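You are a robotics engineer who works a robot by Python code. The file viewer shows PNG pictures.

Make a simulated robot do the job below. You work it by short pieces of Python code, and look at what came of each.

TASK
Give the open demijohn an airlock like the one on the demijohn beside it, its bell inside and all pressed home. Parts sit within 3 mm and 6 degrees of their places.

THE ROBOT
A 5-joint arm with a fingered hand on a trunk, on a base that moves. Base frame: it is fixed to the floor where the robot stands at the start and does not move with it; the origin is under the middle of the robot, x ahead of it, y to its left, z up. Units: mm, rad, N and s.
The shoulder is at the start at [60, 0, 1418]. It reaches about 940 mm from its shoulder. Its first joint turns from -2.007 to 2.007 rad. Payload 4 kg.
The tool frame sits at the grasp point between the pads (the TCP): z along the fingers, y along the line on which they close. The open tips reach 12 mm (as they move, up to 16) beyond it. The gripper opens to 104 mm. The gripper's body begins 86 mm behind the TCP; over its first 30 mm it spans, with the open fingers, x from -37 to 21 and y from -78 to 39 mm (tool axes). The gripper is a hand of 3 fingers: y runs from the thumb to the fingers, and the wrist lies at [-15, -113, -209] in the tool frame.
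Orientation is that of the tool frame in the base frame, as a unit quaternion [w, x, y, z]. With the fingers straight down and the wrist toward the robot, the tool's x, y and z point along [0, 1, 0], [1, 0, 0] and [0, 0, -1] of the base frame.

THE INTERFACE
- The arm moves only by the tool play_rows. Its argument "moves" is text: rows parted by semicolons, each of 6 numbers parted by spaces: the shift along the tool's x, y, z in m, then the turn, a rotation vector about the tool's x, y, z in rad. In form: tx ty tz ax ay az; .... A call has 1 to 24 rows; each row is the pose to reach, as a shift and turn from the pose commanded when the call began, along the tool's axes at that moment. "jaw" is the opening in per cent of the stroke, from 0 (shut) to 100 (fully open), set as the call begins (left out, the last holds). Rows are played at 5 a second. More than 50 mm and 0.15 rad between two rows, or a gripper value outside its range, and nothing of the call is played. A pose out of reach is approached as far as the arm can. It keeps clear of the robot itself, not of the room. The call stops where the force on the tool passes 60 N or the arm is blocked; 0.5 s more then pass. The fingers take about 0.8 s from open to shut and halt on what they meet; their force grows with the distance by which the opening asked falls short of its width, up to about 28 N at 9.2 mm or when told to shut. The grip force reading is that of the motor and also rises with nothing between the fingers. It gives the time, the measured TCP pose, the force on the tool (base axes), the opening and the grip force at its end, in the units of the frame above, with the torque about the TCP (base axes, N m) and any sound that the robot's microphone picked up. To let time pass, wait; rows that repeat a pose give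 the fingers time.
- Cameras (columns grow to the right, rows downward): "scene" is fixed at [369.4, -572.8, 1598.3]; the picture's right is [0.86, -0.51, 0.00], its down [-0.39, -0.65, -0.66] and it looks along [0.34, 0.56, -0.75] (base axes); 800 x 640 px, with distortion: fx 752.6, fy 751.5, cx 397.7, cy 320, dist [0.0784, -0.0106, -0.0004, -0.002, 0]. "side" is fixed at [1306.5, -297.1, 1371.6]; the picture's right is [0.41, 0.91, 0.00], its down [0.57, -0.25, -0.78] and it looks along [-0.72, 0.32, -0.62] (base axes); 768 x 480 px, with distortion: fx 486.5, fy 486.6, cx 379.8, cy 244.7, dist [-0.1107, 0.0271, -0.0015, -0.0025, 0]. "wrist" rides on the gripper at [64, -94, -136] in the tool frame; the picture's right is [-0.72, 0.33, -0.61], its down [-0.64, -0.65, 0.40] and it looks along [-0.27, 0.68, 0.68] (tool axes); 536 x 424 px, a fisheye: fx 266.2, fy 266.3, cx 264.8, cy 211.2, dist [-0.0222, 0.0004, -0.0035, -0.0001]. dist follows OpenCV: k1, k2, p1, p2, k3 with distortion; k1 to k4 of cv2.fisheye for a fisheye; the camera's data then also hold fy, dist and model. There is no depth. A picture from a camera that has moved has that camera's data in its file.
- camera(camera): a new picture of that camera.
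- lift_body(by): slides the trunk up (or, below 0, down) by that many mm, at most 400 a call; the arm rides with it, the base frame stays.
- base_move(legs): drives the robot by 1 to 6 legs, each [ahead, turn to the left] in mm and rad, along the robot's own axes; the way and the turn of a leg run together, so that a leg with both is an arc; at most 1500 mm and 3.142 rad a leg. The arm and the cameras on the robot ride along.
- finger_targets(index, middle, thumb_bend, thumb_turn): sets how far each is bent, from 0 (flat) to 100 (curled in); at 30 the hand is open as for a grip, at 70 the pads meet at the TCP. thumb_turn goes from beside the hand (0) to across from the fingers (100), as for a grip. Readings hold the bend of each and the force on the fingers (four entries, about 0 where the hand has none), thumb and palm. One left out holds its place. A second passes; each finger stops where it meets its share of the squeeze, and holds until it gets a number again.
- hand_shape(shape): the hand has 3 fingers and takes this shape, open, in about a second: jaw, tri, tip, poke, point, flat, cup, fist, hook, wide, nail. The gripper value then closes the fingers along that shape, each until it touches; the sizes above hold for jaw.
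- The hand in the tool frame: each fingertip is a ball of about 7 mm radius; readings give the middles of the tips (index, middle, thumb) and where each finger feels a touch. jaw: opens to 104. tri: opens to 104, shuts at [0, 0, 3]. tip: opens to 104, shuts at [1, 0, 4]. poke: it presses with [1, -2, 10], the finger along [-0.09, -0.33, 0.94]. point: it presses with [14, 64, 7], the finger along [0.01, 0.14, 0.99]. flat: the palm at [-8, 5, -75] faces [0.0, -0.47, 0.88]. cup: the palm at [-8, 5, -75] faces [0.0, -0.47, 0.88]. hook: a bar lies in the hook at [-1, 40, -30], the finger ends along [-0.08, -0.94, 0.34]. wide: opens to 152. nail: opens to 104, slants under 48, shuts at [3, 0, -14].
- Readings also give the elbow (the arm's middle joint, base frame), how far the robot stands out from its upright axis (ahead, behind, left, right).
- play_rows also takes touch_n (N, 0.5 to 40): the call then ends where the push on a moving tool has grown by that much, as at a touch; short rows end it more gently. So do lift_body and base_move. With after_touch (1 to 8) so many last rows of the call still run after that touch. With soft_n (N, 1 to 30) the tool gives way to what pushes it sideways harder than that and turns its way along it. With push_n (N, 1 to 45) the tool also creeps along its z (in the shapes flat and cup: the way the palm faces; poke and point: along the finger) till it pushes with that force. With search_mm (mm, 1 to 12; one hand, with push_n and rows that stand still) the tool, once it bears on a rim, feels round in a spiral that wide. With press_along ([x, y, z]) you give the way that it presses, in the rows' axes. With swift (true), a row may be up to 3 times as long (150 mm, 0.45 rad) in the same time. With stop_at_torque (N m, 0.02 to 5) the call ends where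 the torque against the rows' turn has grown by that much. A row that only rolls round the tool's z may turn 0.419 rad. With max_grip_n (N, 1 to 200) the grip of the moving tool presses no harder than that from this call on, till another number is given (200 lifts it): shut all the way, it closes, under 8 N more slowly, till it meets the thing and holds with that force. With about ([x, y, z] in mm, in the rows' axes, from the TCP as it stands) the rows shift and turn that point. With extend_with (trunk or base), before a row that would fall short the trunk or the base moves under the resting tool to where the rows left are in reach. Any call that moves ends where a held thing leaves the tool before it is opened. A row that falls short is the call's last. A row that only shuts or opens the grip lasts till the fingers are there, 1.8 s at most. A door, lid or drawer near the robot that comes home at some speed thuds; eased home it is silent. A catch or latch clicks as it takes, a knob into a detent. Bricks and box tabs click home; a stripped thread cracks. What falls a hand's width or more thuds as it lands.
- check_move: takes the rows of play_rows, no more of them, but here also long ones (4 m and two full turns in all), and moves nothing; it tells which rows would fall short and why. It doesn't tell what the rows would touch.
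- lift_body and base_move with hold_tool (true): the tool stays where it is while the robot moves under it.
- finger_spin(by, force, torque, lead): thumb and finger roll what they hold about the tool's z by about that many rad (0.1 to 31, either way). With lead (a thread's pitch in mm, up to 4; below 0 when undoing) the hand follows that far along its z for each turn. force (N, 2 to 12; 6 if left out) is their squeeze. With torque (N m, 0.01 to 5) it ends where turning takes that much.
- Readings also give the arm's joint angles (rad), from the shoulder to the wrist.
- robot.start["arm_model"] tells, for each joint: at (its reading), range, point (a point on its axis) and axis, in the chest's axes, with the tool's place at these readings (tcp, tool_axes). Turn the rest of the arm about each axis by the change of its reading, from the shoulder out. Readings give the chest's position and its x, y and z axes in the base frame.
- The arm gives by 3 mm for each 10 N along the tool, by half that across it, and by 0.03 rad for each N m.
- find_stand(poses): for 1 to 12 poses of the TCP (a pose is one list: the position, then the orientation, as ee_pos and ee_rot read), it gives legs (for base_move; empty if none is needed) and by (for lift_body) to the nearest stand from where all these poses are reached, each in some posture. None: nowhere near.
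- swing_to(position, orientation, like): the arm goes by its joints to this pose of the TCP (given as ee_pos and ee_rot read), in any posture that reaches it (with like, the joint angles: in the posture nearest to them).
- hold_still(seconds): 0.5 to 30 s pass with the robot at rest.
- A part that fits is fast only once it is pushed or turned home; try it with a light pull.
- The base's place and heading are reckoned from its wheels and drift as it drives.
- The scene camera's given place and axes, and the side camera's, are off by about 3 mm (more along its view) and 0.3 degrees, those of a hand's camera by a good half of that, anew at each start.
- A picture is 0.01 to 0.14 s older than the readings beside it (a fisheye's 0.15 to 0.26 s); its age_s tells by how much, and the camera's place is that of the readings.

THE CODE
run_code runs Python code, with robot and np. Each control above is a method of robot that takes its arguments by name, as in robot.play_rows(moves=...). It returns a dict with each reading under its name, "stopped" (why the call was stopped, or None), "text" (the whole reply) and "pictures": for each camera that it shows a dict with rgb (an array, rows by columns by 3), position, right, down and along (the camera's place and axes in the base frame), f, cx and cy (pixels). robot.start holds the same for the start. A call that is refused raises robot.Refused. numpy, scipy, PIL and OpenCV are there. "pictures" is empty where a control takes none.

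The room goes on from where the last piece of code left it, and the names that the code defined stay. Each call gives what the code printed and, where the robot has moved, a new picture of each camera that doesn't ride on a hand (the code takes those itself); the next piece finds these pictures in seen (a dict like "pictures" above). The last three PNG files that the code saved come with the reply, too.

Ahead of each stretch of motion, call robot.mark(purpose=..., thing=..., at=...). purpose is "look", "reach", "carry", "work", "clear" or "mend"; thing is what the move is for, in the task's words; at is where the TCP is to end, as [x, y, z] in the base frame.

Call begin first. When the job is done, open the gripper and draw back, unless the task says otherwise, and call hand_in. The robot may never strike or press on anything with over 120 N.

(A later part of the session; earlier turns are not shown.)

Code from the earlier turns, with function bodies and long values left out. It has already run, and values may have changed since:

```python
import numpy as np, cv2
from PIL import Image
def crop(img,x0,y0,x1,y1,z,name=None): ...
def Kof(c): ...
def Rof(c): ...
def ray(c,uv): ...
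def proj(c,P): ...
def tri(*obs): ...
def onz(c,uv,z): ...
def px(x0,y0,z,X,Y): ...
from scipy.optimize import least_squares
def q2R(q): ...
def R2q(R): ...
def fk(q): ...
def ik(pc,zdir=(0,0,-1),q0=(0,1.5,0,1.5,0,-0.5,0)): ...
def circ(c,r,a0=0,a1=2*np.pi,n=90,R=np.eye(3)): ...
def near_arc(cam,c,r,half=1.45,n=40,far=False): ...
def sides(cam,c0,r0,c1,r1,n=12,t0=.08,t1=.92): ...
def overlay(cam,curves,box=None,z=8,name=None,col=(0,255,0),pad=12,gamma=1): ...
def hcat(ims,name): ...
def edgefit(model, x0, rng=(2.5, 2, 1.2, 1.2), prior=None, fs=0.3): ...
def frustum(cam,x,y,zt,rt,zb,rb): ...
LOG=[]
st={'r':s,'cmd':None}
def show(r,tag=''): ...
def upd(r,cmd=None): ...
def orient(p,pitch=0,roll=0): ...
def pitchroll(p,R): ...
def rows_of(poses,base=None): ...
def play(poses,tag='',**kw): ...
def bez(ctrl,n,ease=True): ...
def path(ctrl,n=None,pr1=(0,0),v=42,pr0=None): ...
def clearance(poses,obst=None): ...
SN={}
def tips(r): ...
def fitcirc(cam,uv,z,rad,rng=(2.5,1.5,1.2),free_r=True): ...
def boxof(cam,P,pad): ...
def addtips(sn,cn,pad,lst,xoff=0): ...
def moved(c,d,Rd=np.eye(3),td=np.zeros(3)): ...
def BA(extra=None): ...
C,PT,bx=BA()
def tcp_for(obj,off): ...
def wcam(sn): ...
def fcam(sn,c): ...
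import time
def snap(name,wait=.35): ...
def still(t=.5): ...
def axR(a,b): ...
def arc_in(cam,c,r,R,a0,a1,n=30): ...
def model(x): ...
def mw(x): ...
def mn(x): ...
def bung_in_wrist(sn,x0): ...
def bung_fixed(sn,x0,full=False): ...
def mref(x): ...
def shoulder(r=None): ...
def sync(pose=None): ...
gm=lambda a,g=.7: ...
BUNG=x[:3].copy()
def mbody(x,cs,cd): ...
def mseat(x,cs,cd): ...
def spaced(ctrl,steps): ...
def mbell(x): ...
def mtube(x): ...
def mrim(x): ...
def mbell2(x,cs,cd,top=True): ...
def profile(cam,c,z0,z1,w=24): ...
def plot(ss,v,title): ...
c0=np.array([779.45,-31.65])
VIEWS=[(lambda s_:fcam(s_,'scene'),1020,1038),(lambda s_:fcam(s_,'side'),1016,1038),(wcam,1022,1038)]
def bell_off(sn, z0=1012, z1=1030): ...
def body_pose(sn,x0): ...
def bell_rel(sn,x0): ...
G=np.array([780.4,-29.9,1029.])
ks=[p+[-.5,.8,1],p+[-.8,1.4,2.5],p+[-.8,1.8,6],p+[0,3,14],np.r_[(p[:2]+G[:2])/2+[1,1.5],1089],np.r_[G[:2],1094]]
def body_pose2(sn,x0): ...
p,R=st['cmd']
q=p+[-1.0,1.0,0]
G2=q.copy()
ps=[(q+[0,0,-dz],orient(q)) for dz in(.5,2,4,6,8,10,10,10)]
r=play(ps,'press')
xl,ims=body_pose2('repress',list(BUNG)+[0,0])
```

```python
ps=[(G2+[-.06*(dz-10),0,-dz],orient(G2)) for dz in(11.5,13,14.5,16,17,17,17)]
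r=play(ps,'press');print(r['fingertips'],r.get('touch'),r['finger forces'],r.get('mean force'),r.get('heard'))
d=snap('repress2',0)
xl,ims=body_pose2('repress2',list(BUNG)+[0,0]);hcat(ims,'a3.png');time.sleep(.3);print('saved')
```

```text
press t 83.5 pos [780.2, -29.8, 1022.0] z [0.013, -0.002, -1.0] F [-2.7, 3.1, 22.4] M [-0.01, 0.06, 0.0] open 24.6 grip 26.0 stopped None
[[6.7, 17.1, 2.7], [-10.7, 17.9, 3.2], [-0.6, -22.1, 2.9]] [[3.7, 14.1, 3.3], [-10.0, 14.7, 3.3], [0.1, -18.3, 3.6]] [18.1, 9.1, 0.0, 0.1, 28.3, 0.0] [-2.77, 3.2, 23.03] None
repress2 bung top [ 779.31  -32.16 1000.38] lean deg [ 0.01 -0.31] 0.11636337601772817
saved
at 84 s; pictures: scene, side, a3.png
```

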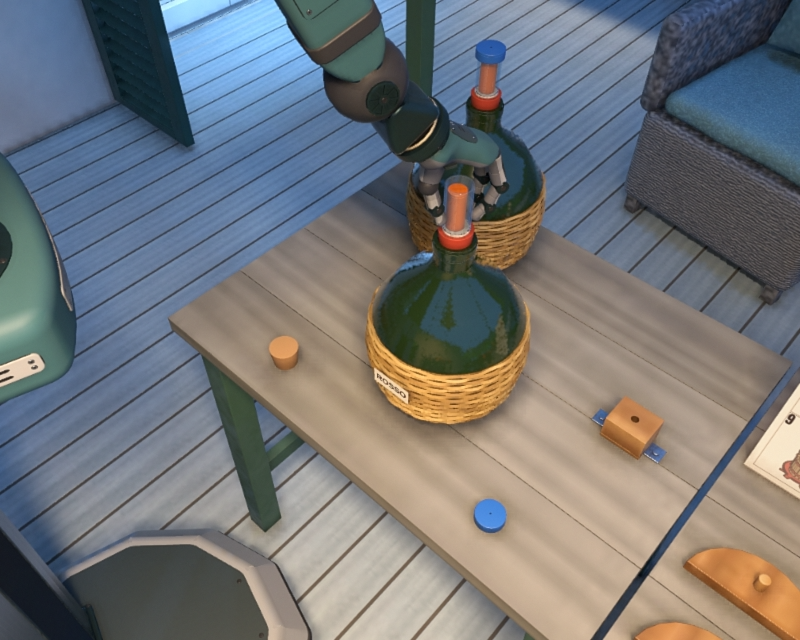

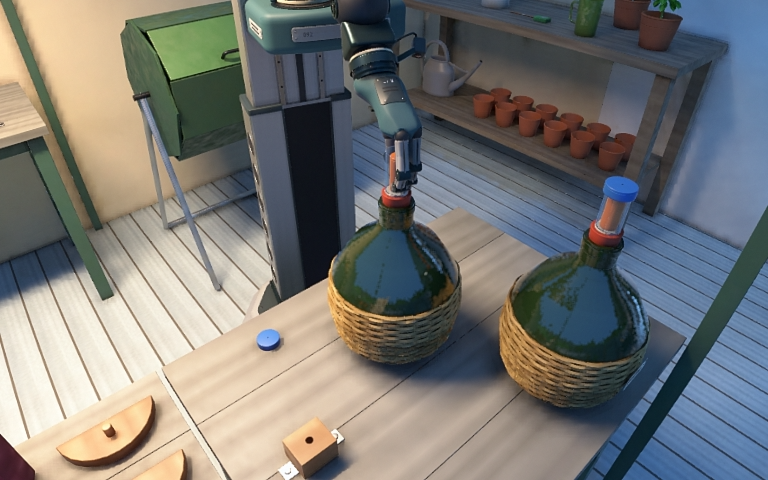

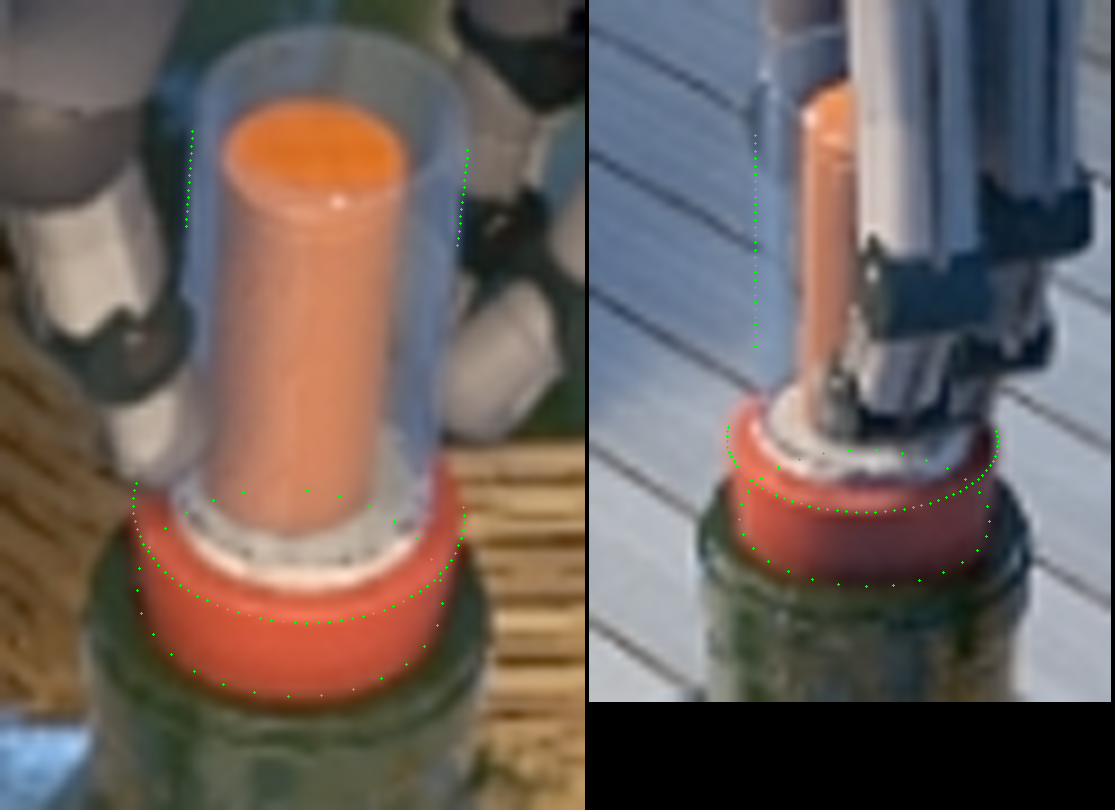

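```python
for r_ in LOG:
    h=[l for l in r_['text'].split('\n') if 'heard' in l]
    if h or r_.get('heard'):print(r_['time'],h,r_.get('heard'))
print(LOG[-1].keys())
for n,d_ in SN.items():
    if d_['rr']['text']!='taken':print(n,d_['rr']['text'])
```

```text
24.6 ['heard: snap'] snap
38.6 ['heard: snap'] snap
67.7 ['heard: pop'] pop
dict_keys(['stopped', 'text', 'time', 'ee_pos', 'ee_rot', 'ft_force', 'mean force', 'moment', 'opening', 'finger_force', 'shape', 'bend', 'finger forces', 'fingertips', 'touch', 'joint angles', 'elbow', "joints allow a turn about the tool's z of", 'trunk travel left (down, up)', 'robot x, y, heading', 'stands out', 'chest position', 'chest axes', 'pictures'])
at 84 s; pictures: none, as the robot has not moved
```

```python
ps=[(G2+[-.42-.6*k,1.1*k,-dz],orient(G2)) for dz,k in((17.5,.5),(18.5,1),(20,1),(21.5,1),(23,1),(24,1),(24,1),(24,1))]
r=play(ps,'press');print(r['fingertips'],r.get('touch'),r['finger forces'],r.get('mean force'),r.get('heard'))
d=snap('repress3',0)
xl,ims=body_pose2('repress3',list(BUNG)+[0,0]);hcat(ims,'a4.png');time.sleep(.3);print('saved')
```

```text
press t 85.2 pos [781.1, -29.4, 1019.5] z [0.018, -0.002, -1.0] F [-3.4, 0.9, 31.1] M [-0.03, 0.0, -0.01] open 25.5 grip 26.1 stopped None
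[[6.1, 15.8, 3.0], [-11.5, 17.6, 2.2], [-0.3, -23.6, 2.8]] [[4.3, 12.9, 2.9], [-8.5, 12.4, 2.0], [-0.9, -19.3, 3.4]] [17.6, 12.5, 0.0, 0.0, 29.1, 0.0] [-1.91, 0.64, 30.83] None
repress3 bung top [ 779.19  -31.87 1000.42] lean deg [-0.23 -1.14] 0.10862034268709089
saved
at 85 s; pictures: scene, side, a4.png
```

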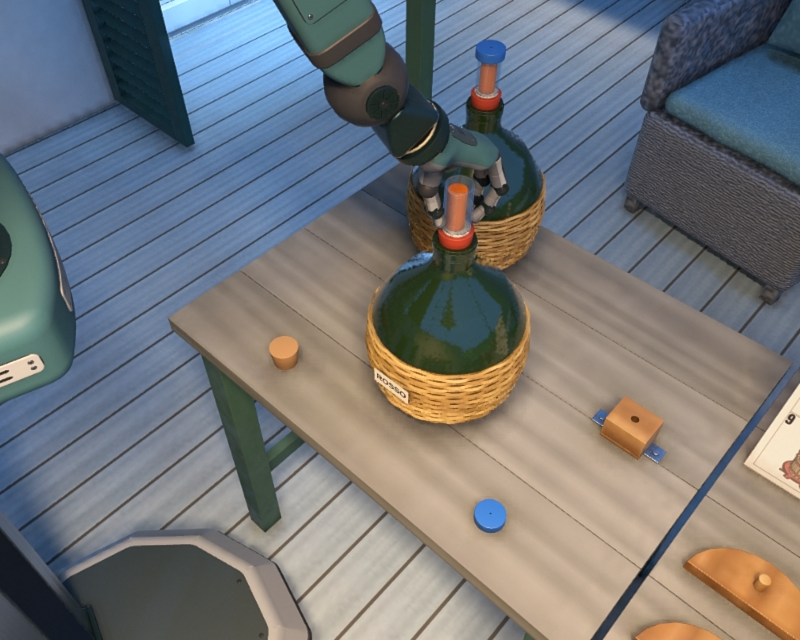

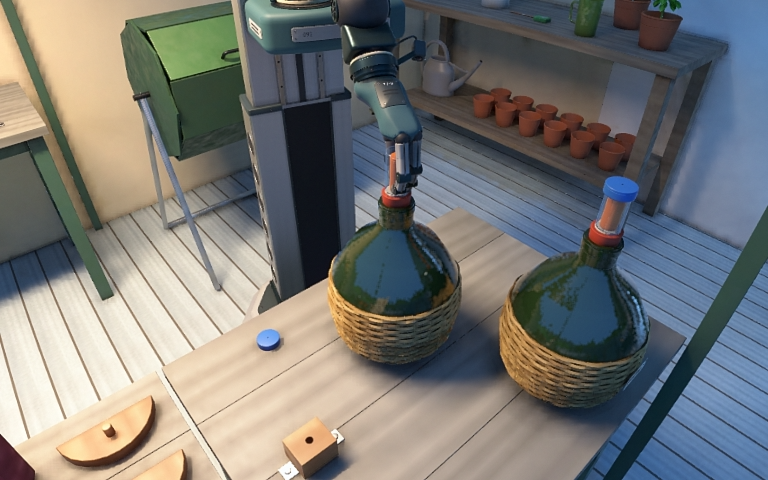

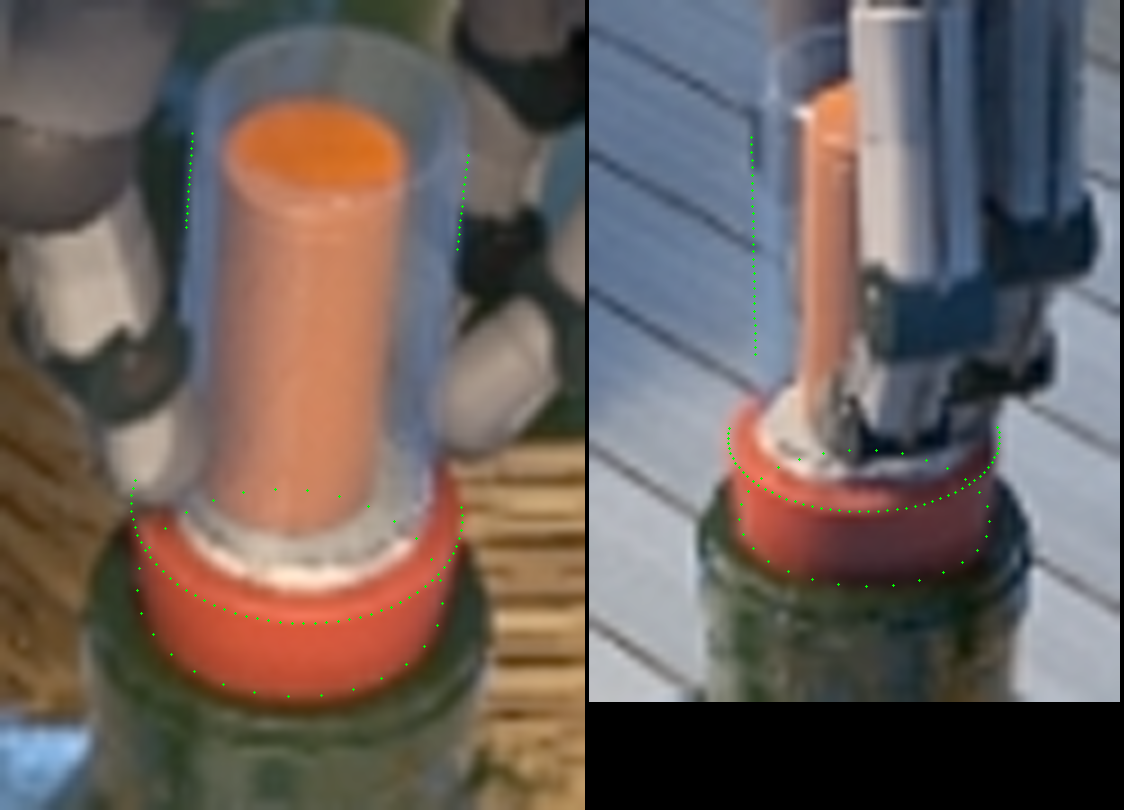

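```python
ps=[(G2+[dx,dy,-dz],orient(G2)) for dz,dx,dy in((20,-.9,1),(16,-.7,.8),(12,-.5,.7),(9.5,-.3,.6),(8,-.2,.5),(8,-.2,.5),(8,-.2,.5))]
r=play(ps,'unload');print(r['fingertips'],r.get('mean force'),r.get('heard'),st['cmd'][0])
d=snap('unload',0)
xl,ims=body_pose2('unload',list(BUNG)+[0,0])
```

```text
unload t 86.7 pos [780.3, -30.0, 1021.7] z [0.007, -0.002, -1.0] F [1.5, -0.7, 1.7] M [-0.01, -0.11, -0.01] open 23.4 grip 26.3 stopped None
[[6.8, 17.2, 2.6], [-11.2, 18.2, 3.3], [-0.3, -23.6, 2.8]] [1.46, -0.4, 1.66] None [ 779.2  -28.4 1021. ]
unload bung top [ 779.23  -31.85 1000.39] lean deg [ 0.11 -0.97] 0.1117507018952511
at 87 s; pictures: scene, side
```

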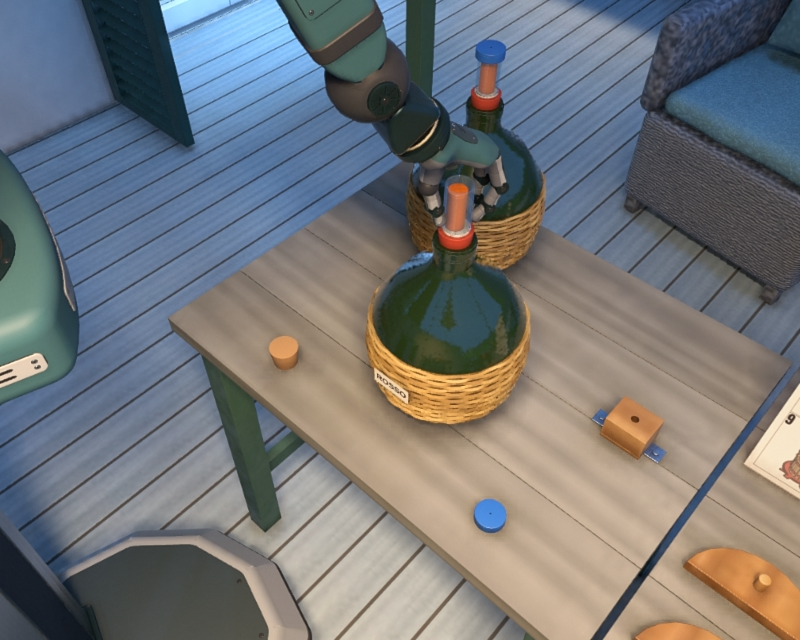

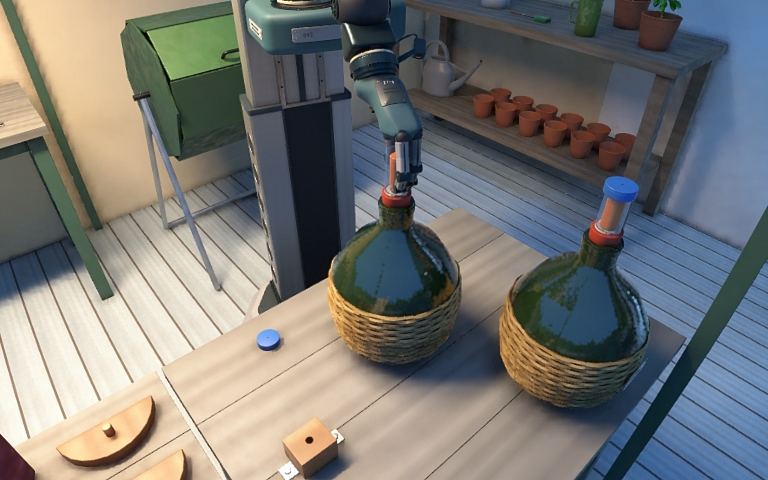

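```python
ps=[(G2+[dx,dy,-dz],orient(G2)) for dz,dx,dy in((7,0,.5),(6,.1,.5),(5,.2,.5),(5,.2,.5),(5,.2,.5),(5,.2,.5))]
r=play(ps,'pull');print(r['fingertips'],r.get('mean force'),r.get('heard'),st['cmd'][0])
d=snap('pull2',0)
xl,ims=body_pose2('pull2',list(BUNG)+[0,0]);hcat(ims,'a5.png');time.sleep(.3);print('saved')
```

```text
pull t 88.0 pos [780.4, -29.3, 1023.5] z [0.003, -0.0, -1.0] F [1.2, 0.8, -1.0] M [0.02, -0.12, 0.03] open 23.0 grip 26.2 stopped None
[[6.8, 17.2, 2.6], [-11.2, 18.2, 3.3], [-0.7, -22.7, 2.8]] [1.31, 0.28, 0.08] None [ 779.6  -28.4 1024. ]
pull2 bung top [ 779.06  -31.85 1001.94] lean deg [ 0.8  -1.54] 0.10651205494461938
saved
at 88 s; pictures: scene, side, a5.png
```

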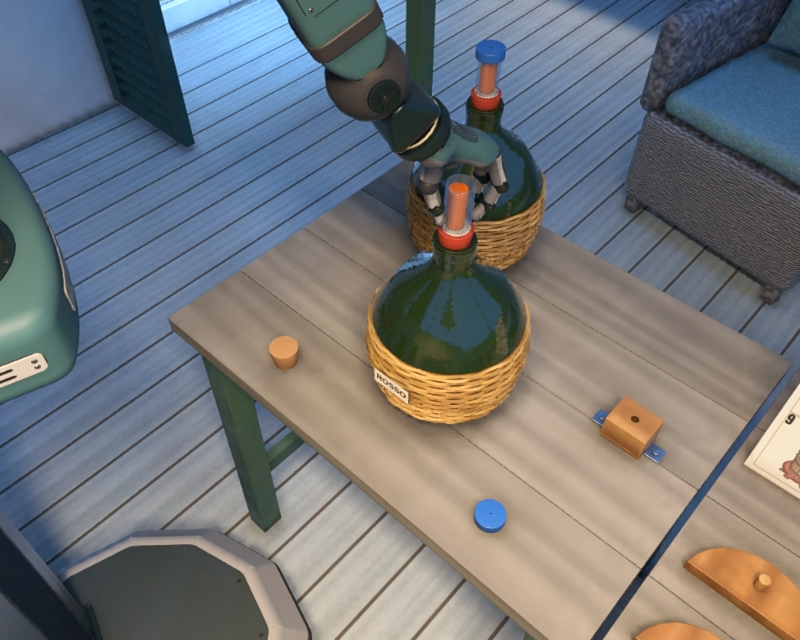

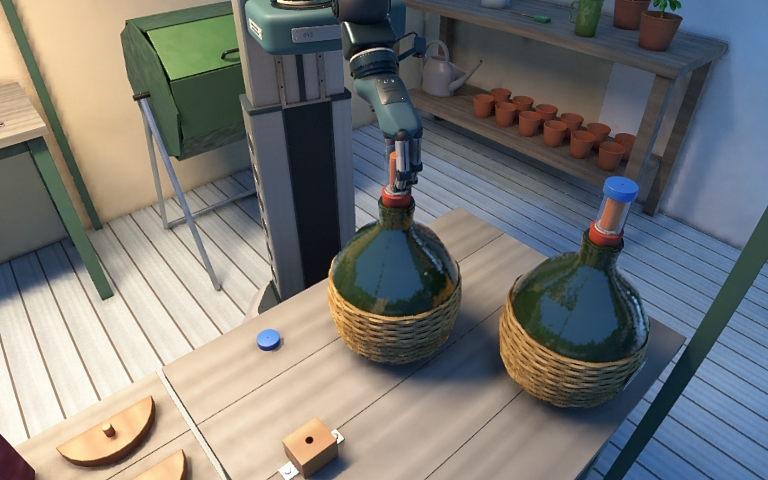

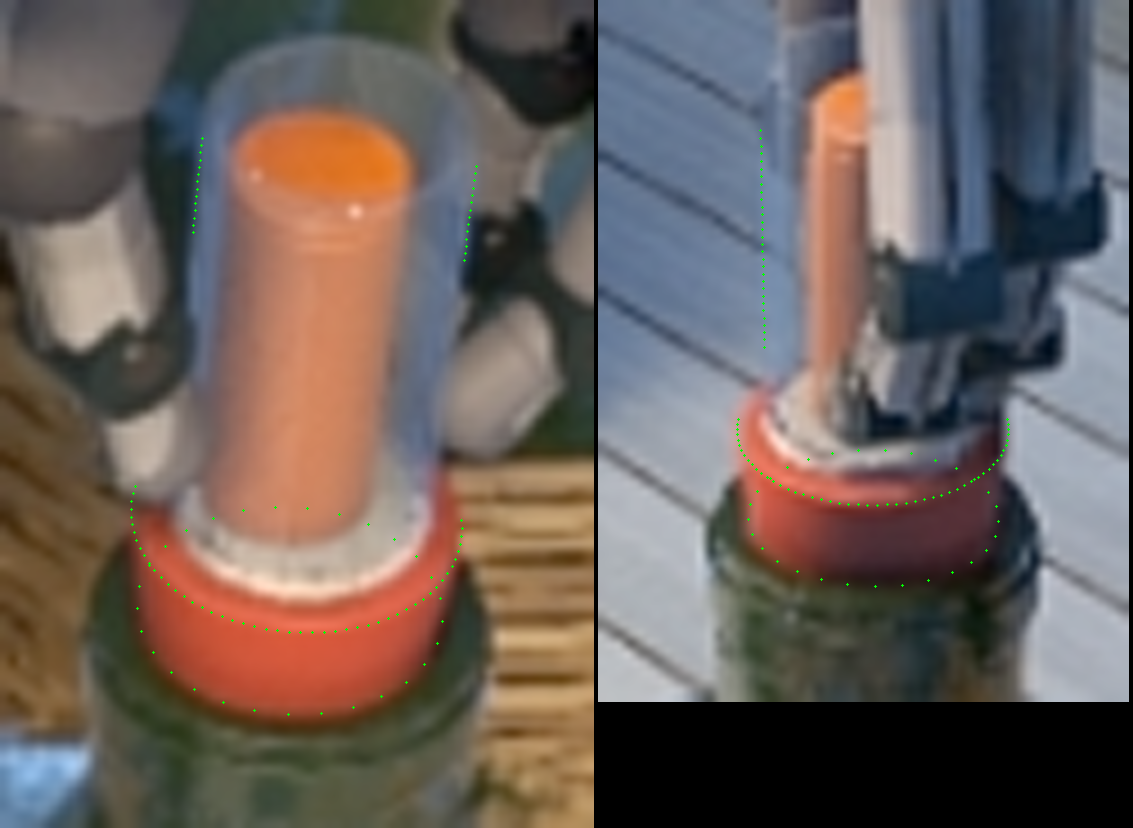

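```python
p,R=st['cmd']
ps=[(p+[0,0,dz],R) for dz in(2,5,9,13,17,20,21,21,21)]
r=play(ps,'draw');print(r['fingertips'],r.get('mean force'),r.get('heard'),st['cmd'][0])
d=snap('drawn',0)
xl,ims=body_pose2('drawn',[779.2,-31.7,1001.9+r['ee_pos'][2]-1023.5,0.02,-.02]);hcat(ims+[crop(gm(d['scene']['rgb'],.8),425,150,495,260,8)],'a6.png');time.sleep(.3);print('saved')
```

```text
draw t 89.9 pos [782.3, -28.6, 1045.3] z [0.003, -0.0, -1.0] F [-0.5, -0.4, -0.1] M [0.01, 0.03, 0.0] open 22.9 grip 25.5 stopped None
[[6.8, 17.2, 2.6], [-11.2, 18.2, 3.3], [0.7, -21.7, 3.2]] [0.28, -0.16, -0.81] None [ 779.6  -28.4 1045. ]
drawn bung top [ 779.38  -31.96 1023.46] lean deg [ 1.98 -1.62] 0.14152918510078177
saved
at 90 s; pictures: scene, side, a6.png
```

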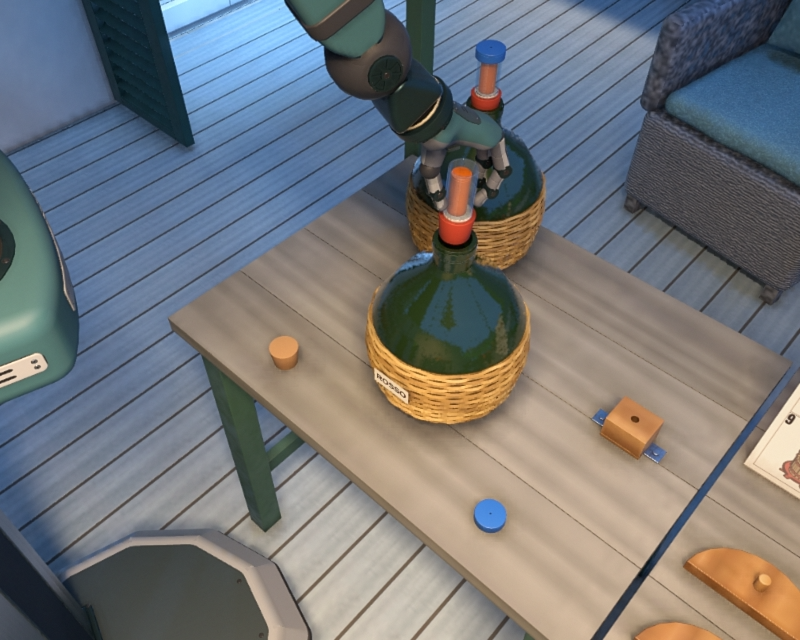

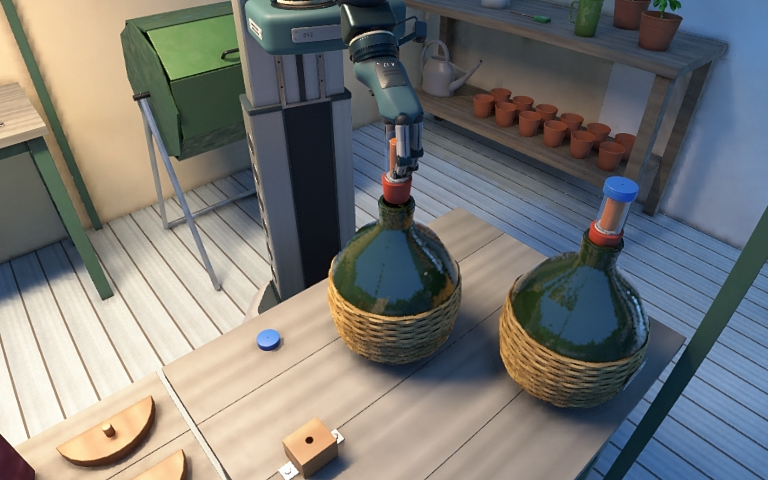

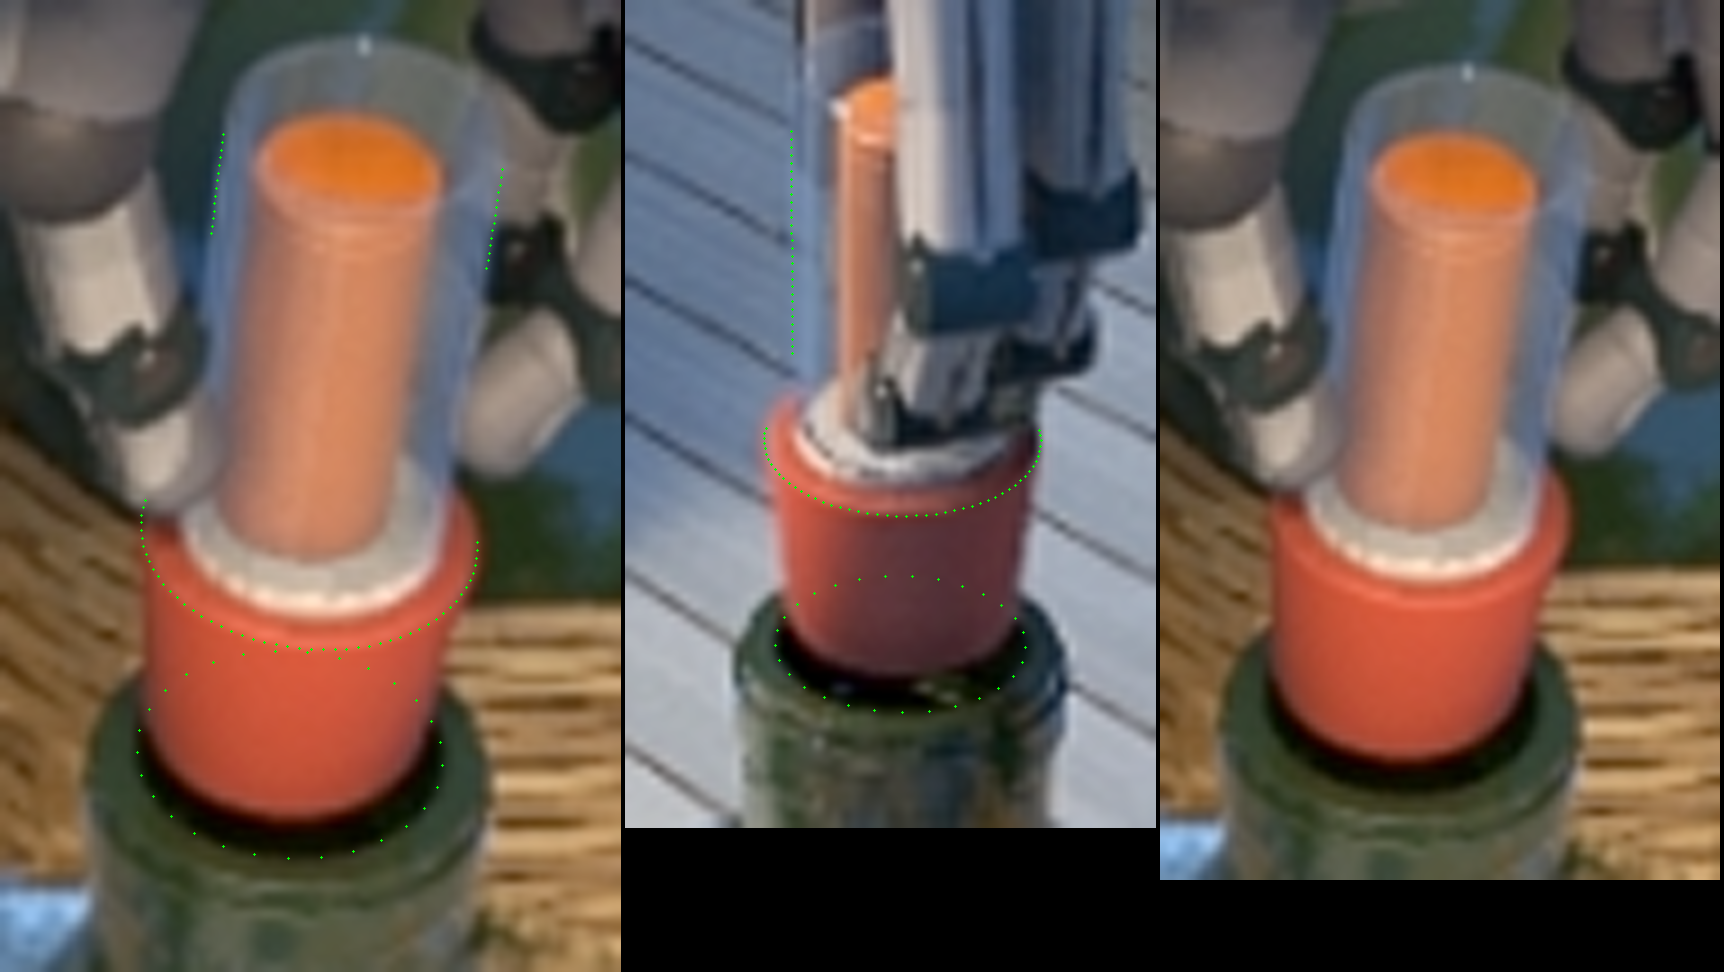

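```python
p,R=st['cmd'];lean=xl[3:5]-np.radians([-.15,-.35])
a_t=R.T@axR(*lean)[:,2];b_t=R.T@(xl[:3]-p)
pr=least_squares(lambda x:(orient(p,*x)@a_t)[:2],[0,0]).x;print('pitch,roll',pr)
def pose_for(z):
    q=np.array(p)
    for _ in range(3):Rn=orient(q,*pr);q=np.array([779.45,-31.57,z])-Rn@b_t
    return q,Rn
ps=[pose_for(z) for z in(1022.5,1020,1016,1012,1008,1005,1003,1001,999,997,995,993,993,993)]
print(ps[0][0],ps[-1][0])
robot.mark(purpose='mend',thing='seat the bung in the neck again',at=pose_for(1000.4)[0].tolist())
r=play(ps,'seat');print(r['fingertips'],r.get('mean force'),r.get('heard'))
d=snap('reseat',0)
xl,ims=body_pose2('reseat',list(BUNG)+[0,0]);hcat(ims,'a7.png');time.sleep(.3);print('saved')
```

```text
pitch,roll [ 0.04 -0.03]
[ 778.76  -27.55 1043.95] [ 778.76  -27.55 1014.45]
seat t 92.8 pos [779.5, -27.9, 1020.1] z [0.042, -0.024, -0.999] F [-3.6, 0.4, 15.6] M [0.03, 0.13, -0.01] open 23.7 grip 26.1 stopped None
[[6.8, 17.2, 2.6], [-10.9, 17.2, 2.1], [0.6, -23.1, 2.5]] [-3.27, 1.0, 15.75] None
reseat bung top [ 779.02  -30.84 1000.36] lean deg [-1.11 -1.27] 0.10158444986064752
saved
at 93 s; pictures: scene, side, a7.png
```

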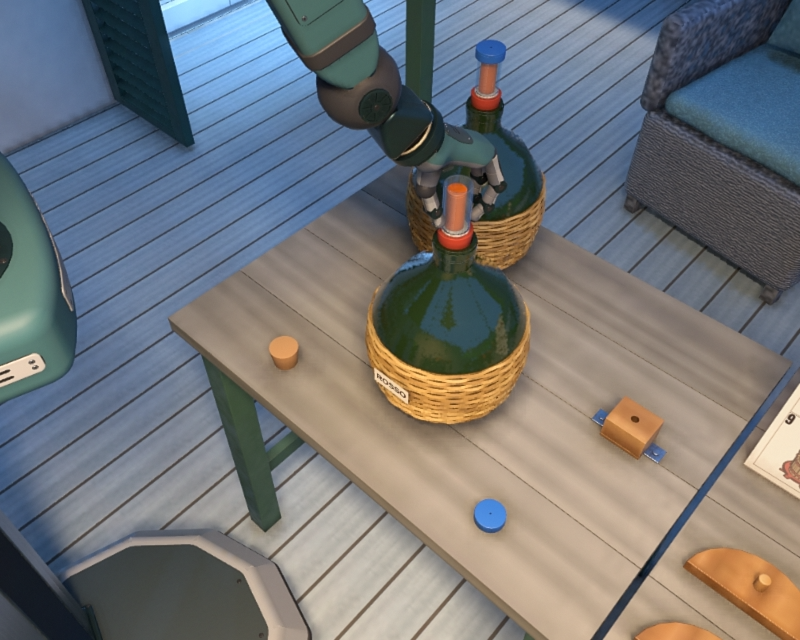

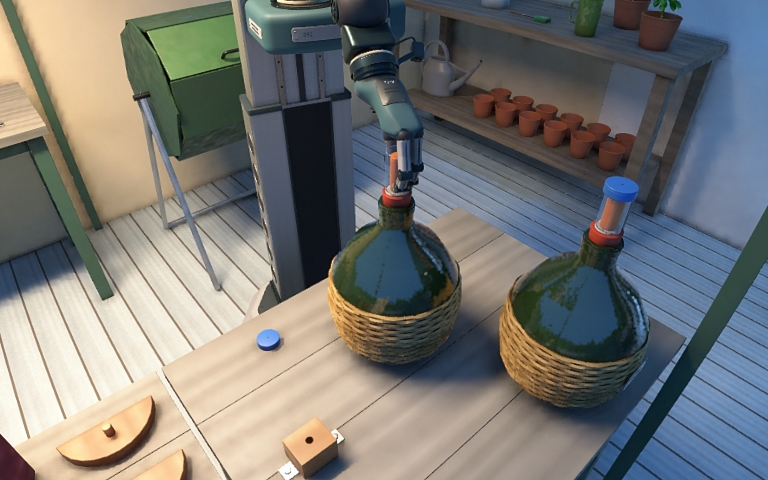

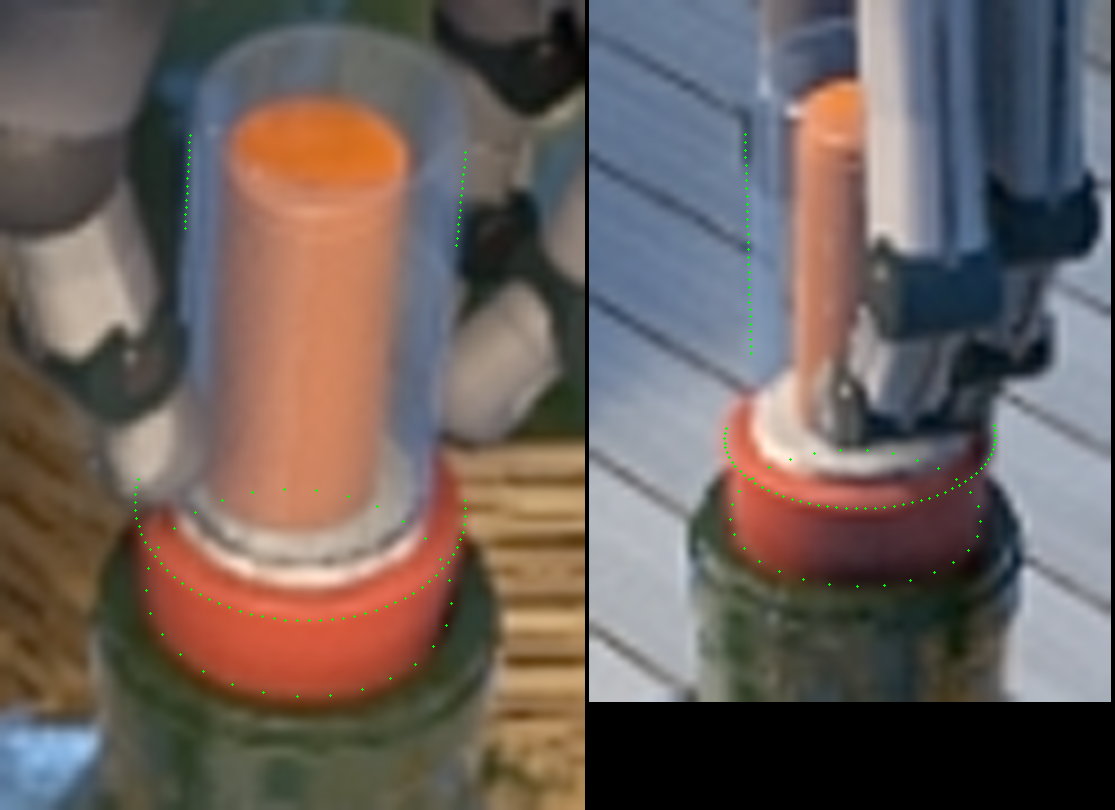

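```python
p,R=st['cmd'];T0=np.array([779.4,-29.2])
zs=[1014,1013,1011,1009,1007,1005,1003,1001,999,999,999,999]
ps=[]
for i,z in enumerate(zs):
    k=min(1,(i+1)/5);q=np.r_[p[:2]+(T0-p[:2])*k,z];ps.append((q,orient(q,*(pr*(1-k)))))
r=play(ps,'press rim',jaw=0,max_grip_n=6);print(r['fingertips'],r.get('touch'),r['finger forces'],r.get('mean force'),r.get('heard'))
d=snap('rim',0)
xl,ims=body_pose2('rim',list(BUNG)+[0,0]);hcat(ims,'a8.png');time.sleep(.3);print('saved')
```

```text
press rim t 95.3 pos [780.8, -29.5, 1012.0] z [0.022, -0.004, -1.0] F [-0.7, -1.1, 28.0] M [0.0, -0.25, -0.06] open 28.0 grip 6.0 stopped None
[[6.8, 17.2, 2.6], [-11.2, 18.4, 3.0], [0.2, -24.7, 2.4]] [[4.2, 16.7, 8.7], [-7.5, 13.6, 7.0], [-0.1, -20.3, 3.7]] [21.7, 2.9, 0.1, 0.0, 8.7, 0.0] [-0.07, -0.26, 27.8] snap
rim bung top [ 779.33  -31.27 1000.2 ] lean deg [ 0.12 -0.49] 0.11352750046601161
saved
at 95 s; pictures: scene, side, a8.png
```

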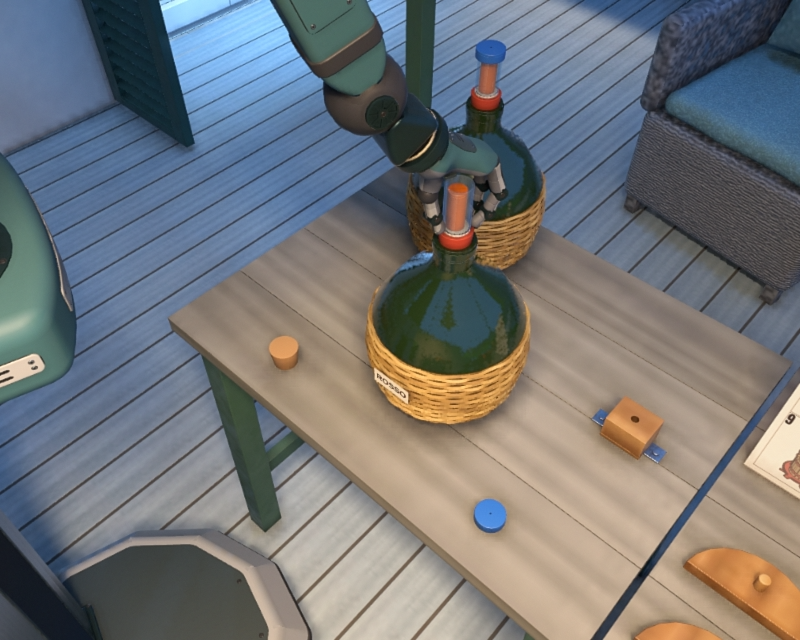

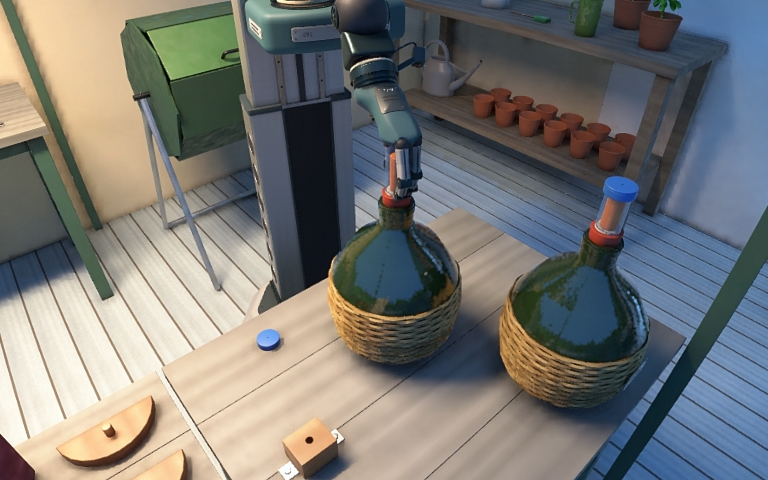

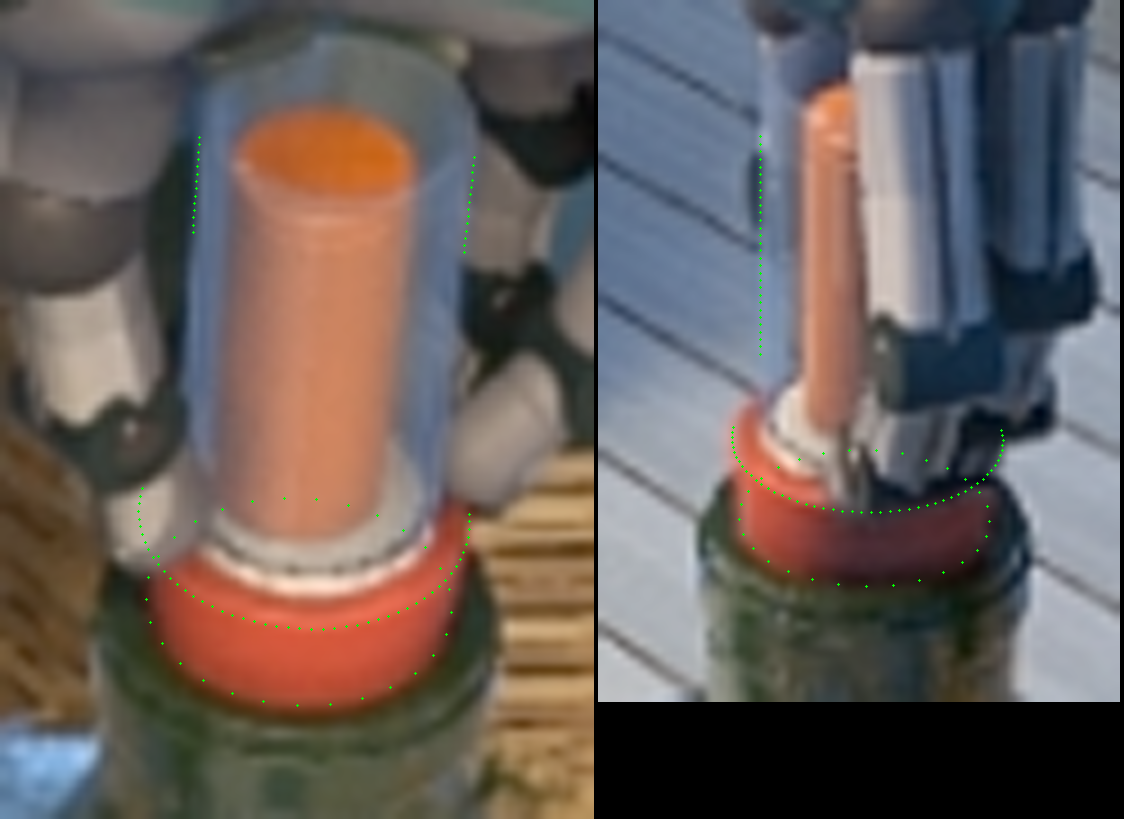

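```python
robot.mark(purpose='clear',thing='airlock body',at=[780,-29.3,1011])
ps=[(np.r_[T0+[dx,0],z],orient(np.r_[T0,z])) for z,dx in((1002,.1),(1006,.3),(1009,.5),(1011,.6))]
r=play(ps,'unload');print(r.get('heard'))
r=play([ps[-1]],'open',jaw=62);print(r['fingertips'],r.get('heard'))
d=snap('free3',0)
xl,ims=body_pose('free3',list(BUNG)+[0,0])
bell_off('free3',1012,1030);bell_off('free3',1030,1042)
rows=[]
for (get,z0,z1) in VIEWS[:2]:
    rows.append(np.hstack([plot(*profile(get(sn),c0,z0,z1)[:2],sn) for sn in('jawagain','free3')]))
Image.fromarray(np.vstack(rows)).save('t5.png');hcat(ims,'a9.png');time.sleep(.3);print('saved')
```

```text
unload t 96.3 pos [780.9, -29.8, 1012.5] z [0.008, -0.003, -1.0] F [-0.2, 2.6, 2.4] M [0.01, -0.02, 0.03] open 26.5 grip 5.9 stopped None
None
open t 97.6 pos [779.0, -31.4, 1010.4] z [0.003, -0.003, -1.0] F [0.3, 0.1, -0.6] M [0.01, -0.01, 0.02] open 66.0 grip 0.0 stopped None
[[6.9, 39.2, 3.9], [-10.7, 40.2, 4.1], [-0.6, -40.8, 3.0]] None
free3 bung top [ 779.51  -31.49 1000.38] lean deg [-0.17 -0.37] 0.12947492187206627
free3 z 1012 1030 views [-1.5  2.9] offset [0.39 3.04] = 3.07
free3 z 1030 1042 views [-1.4  1. ] offset [-0.67  1.45] = 1.59
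saved
at 98 s; pictures: scene, side, t5.png, a9.png
```

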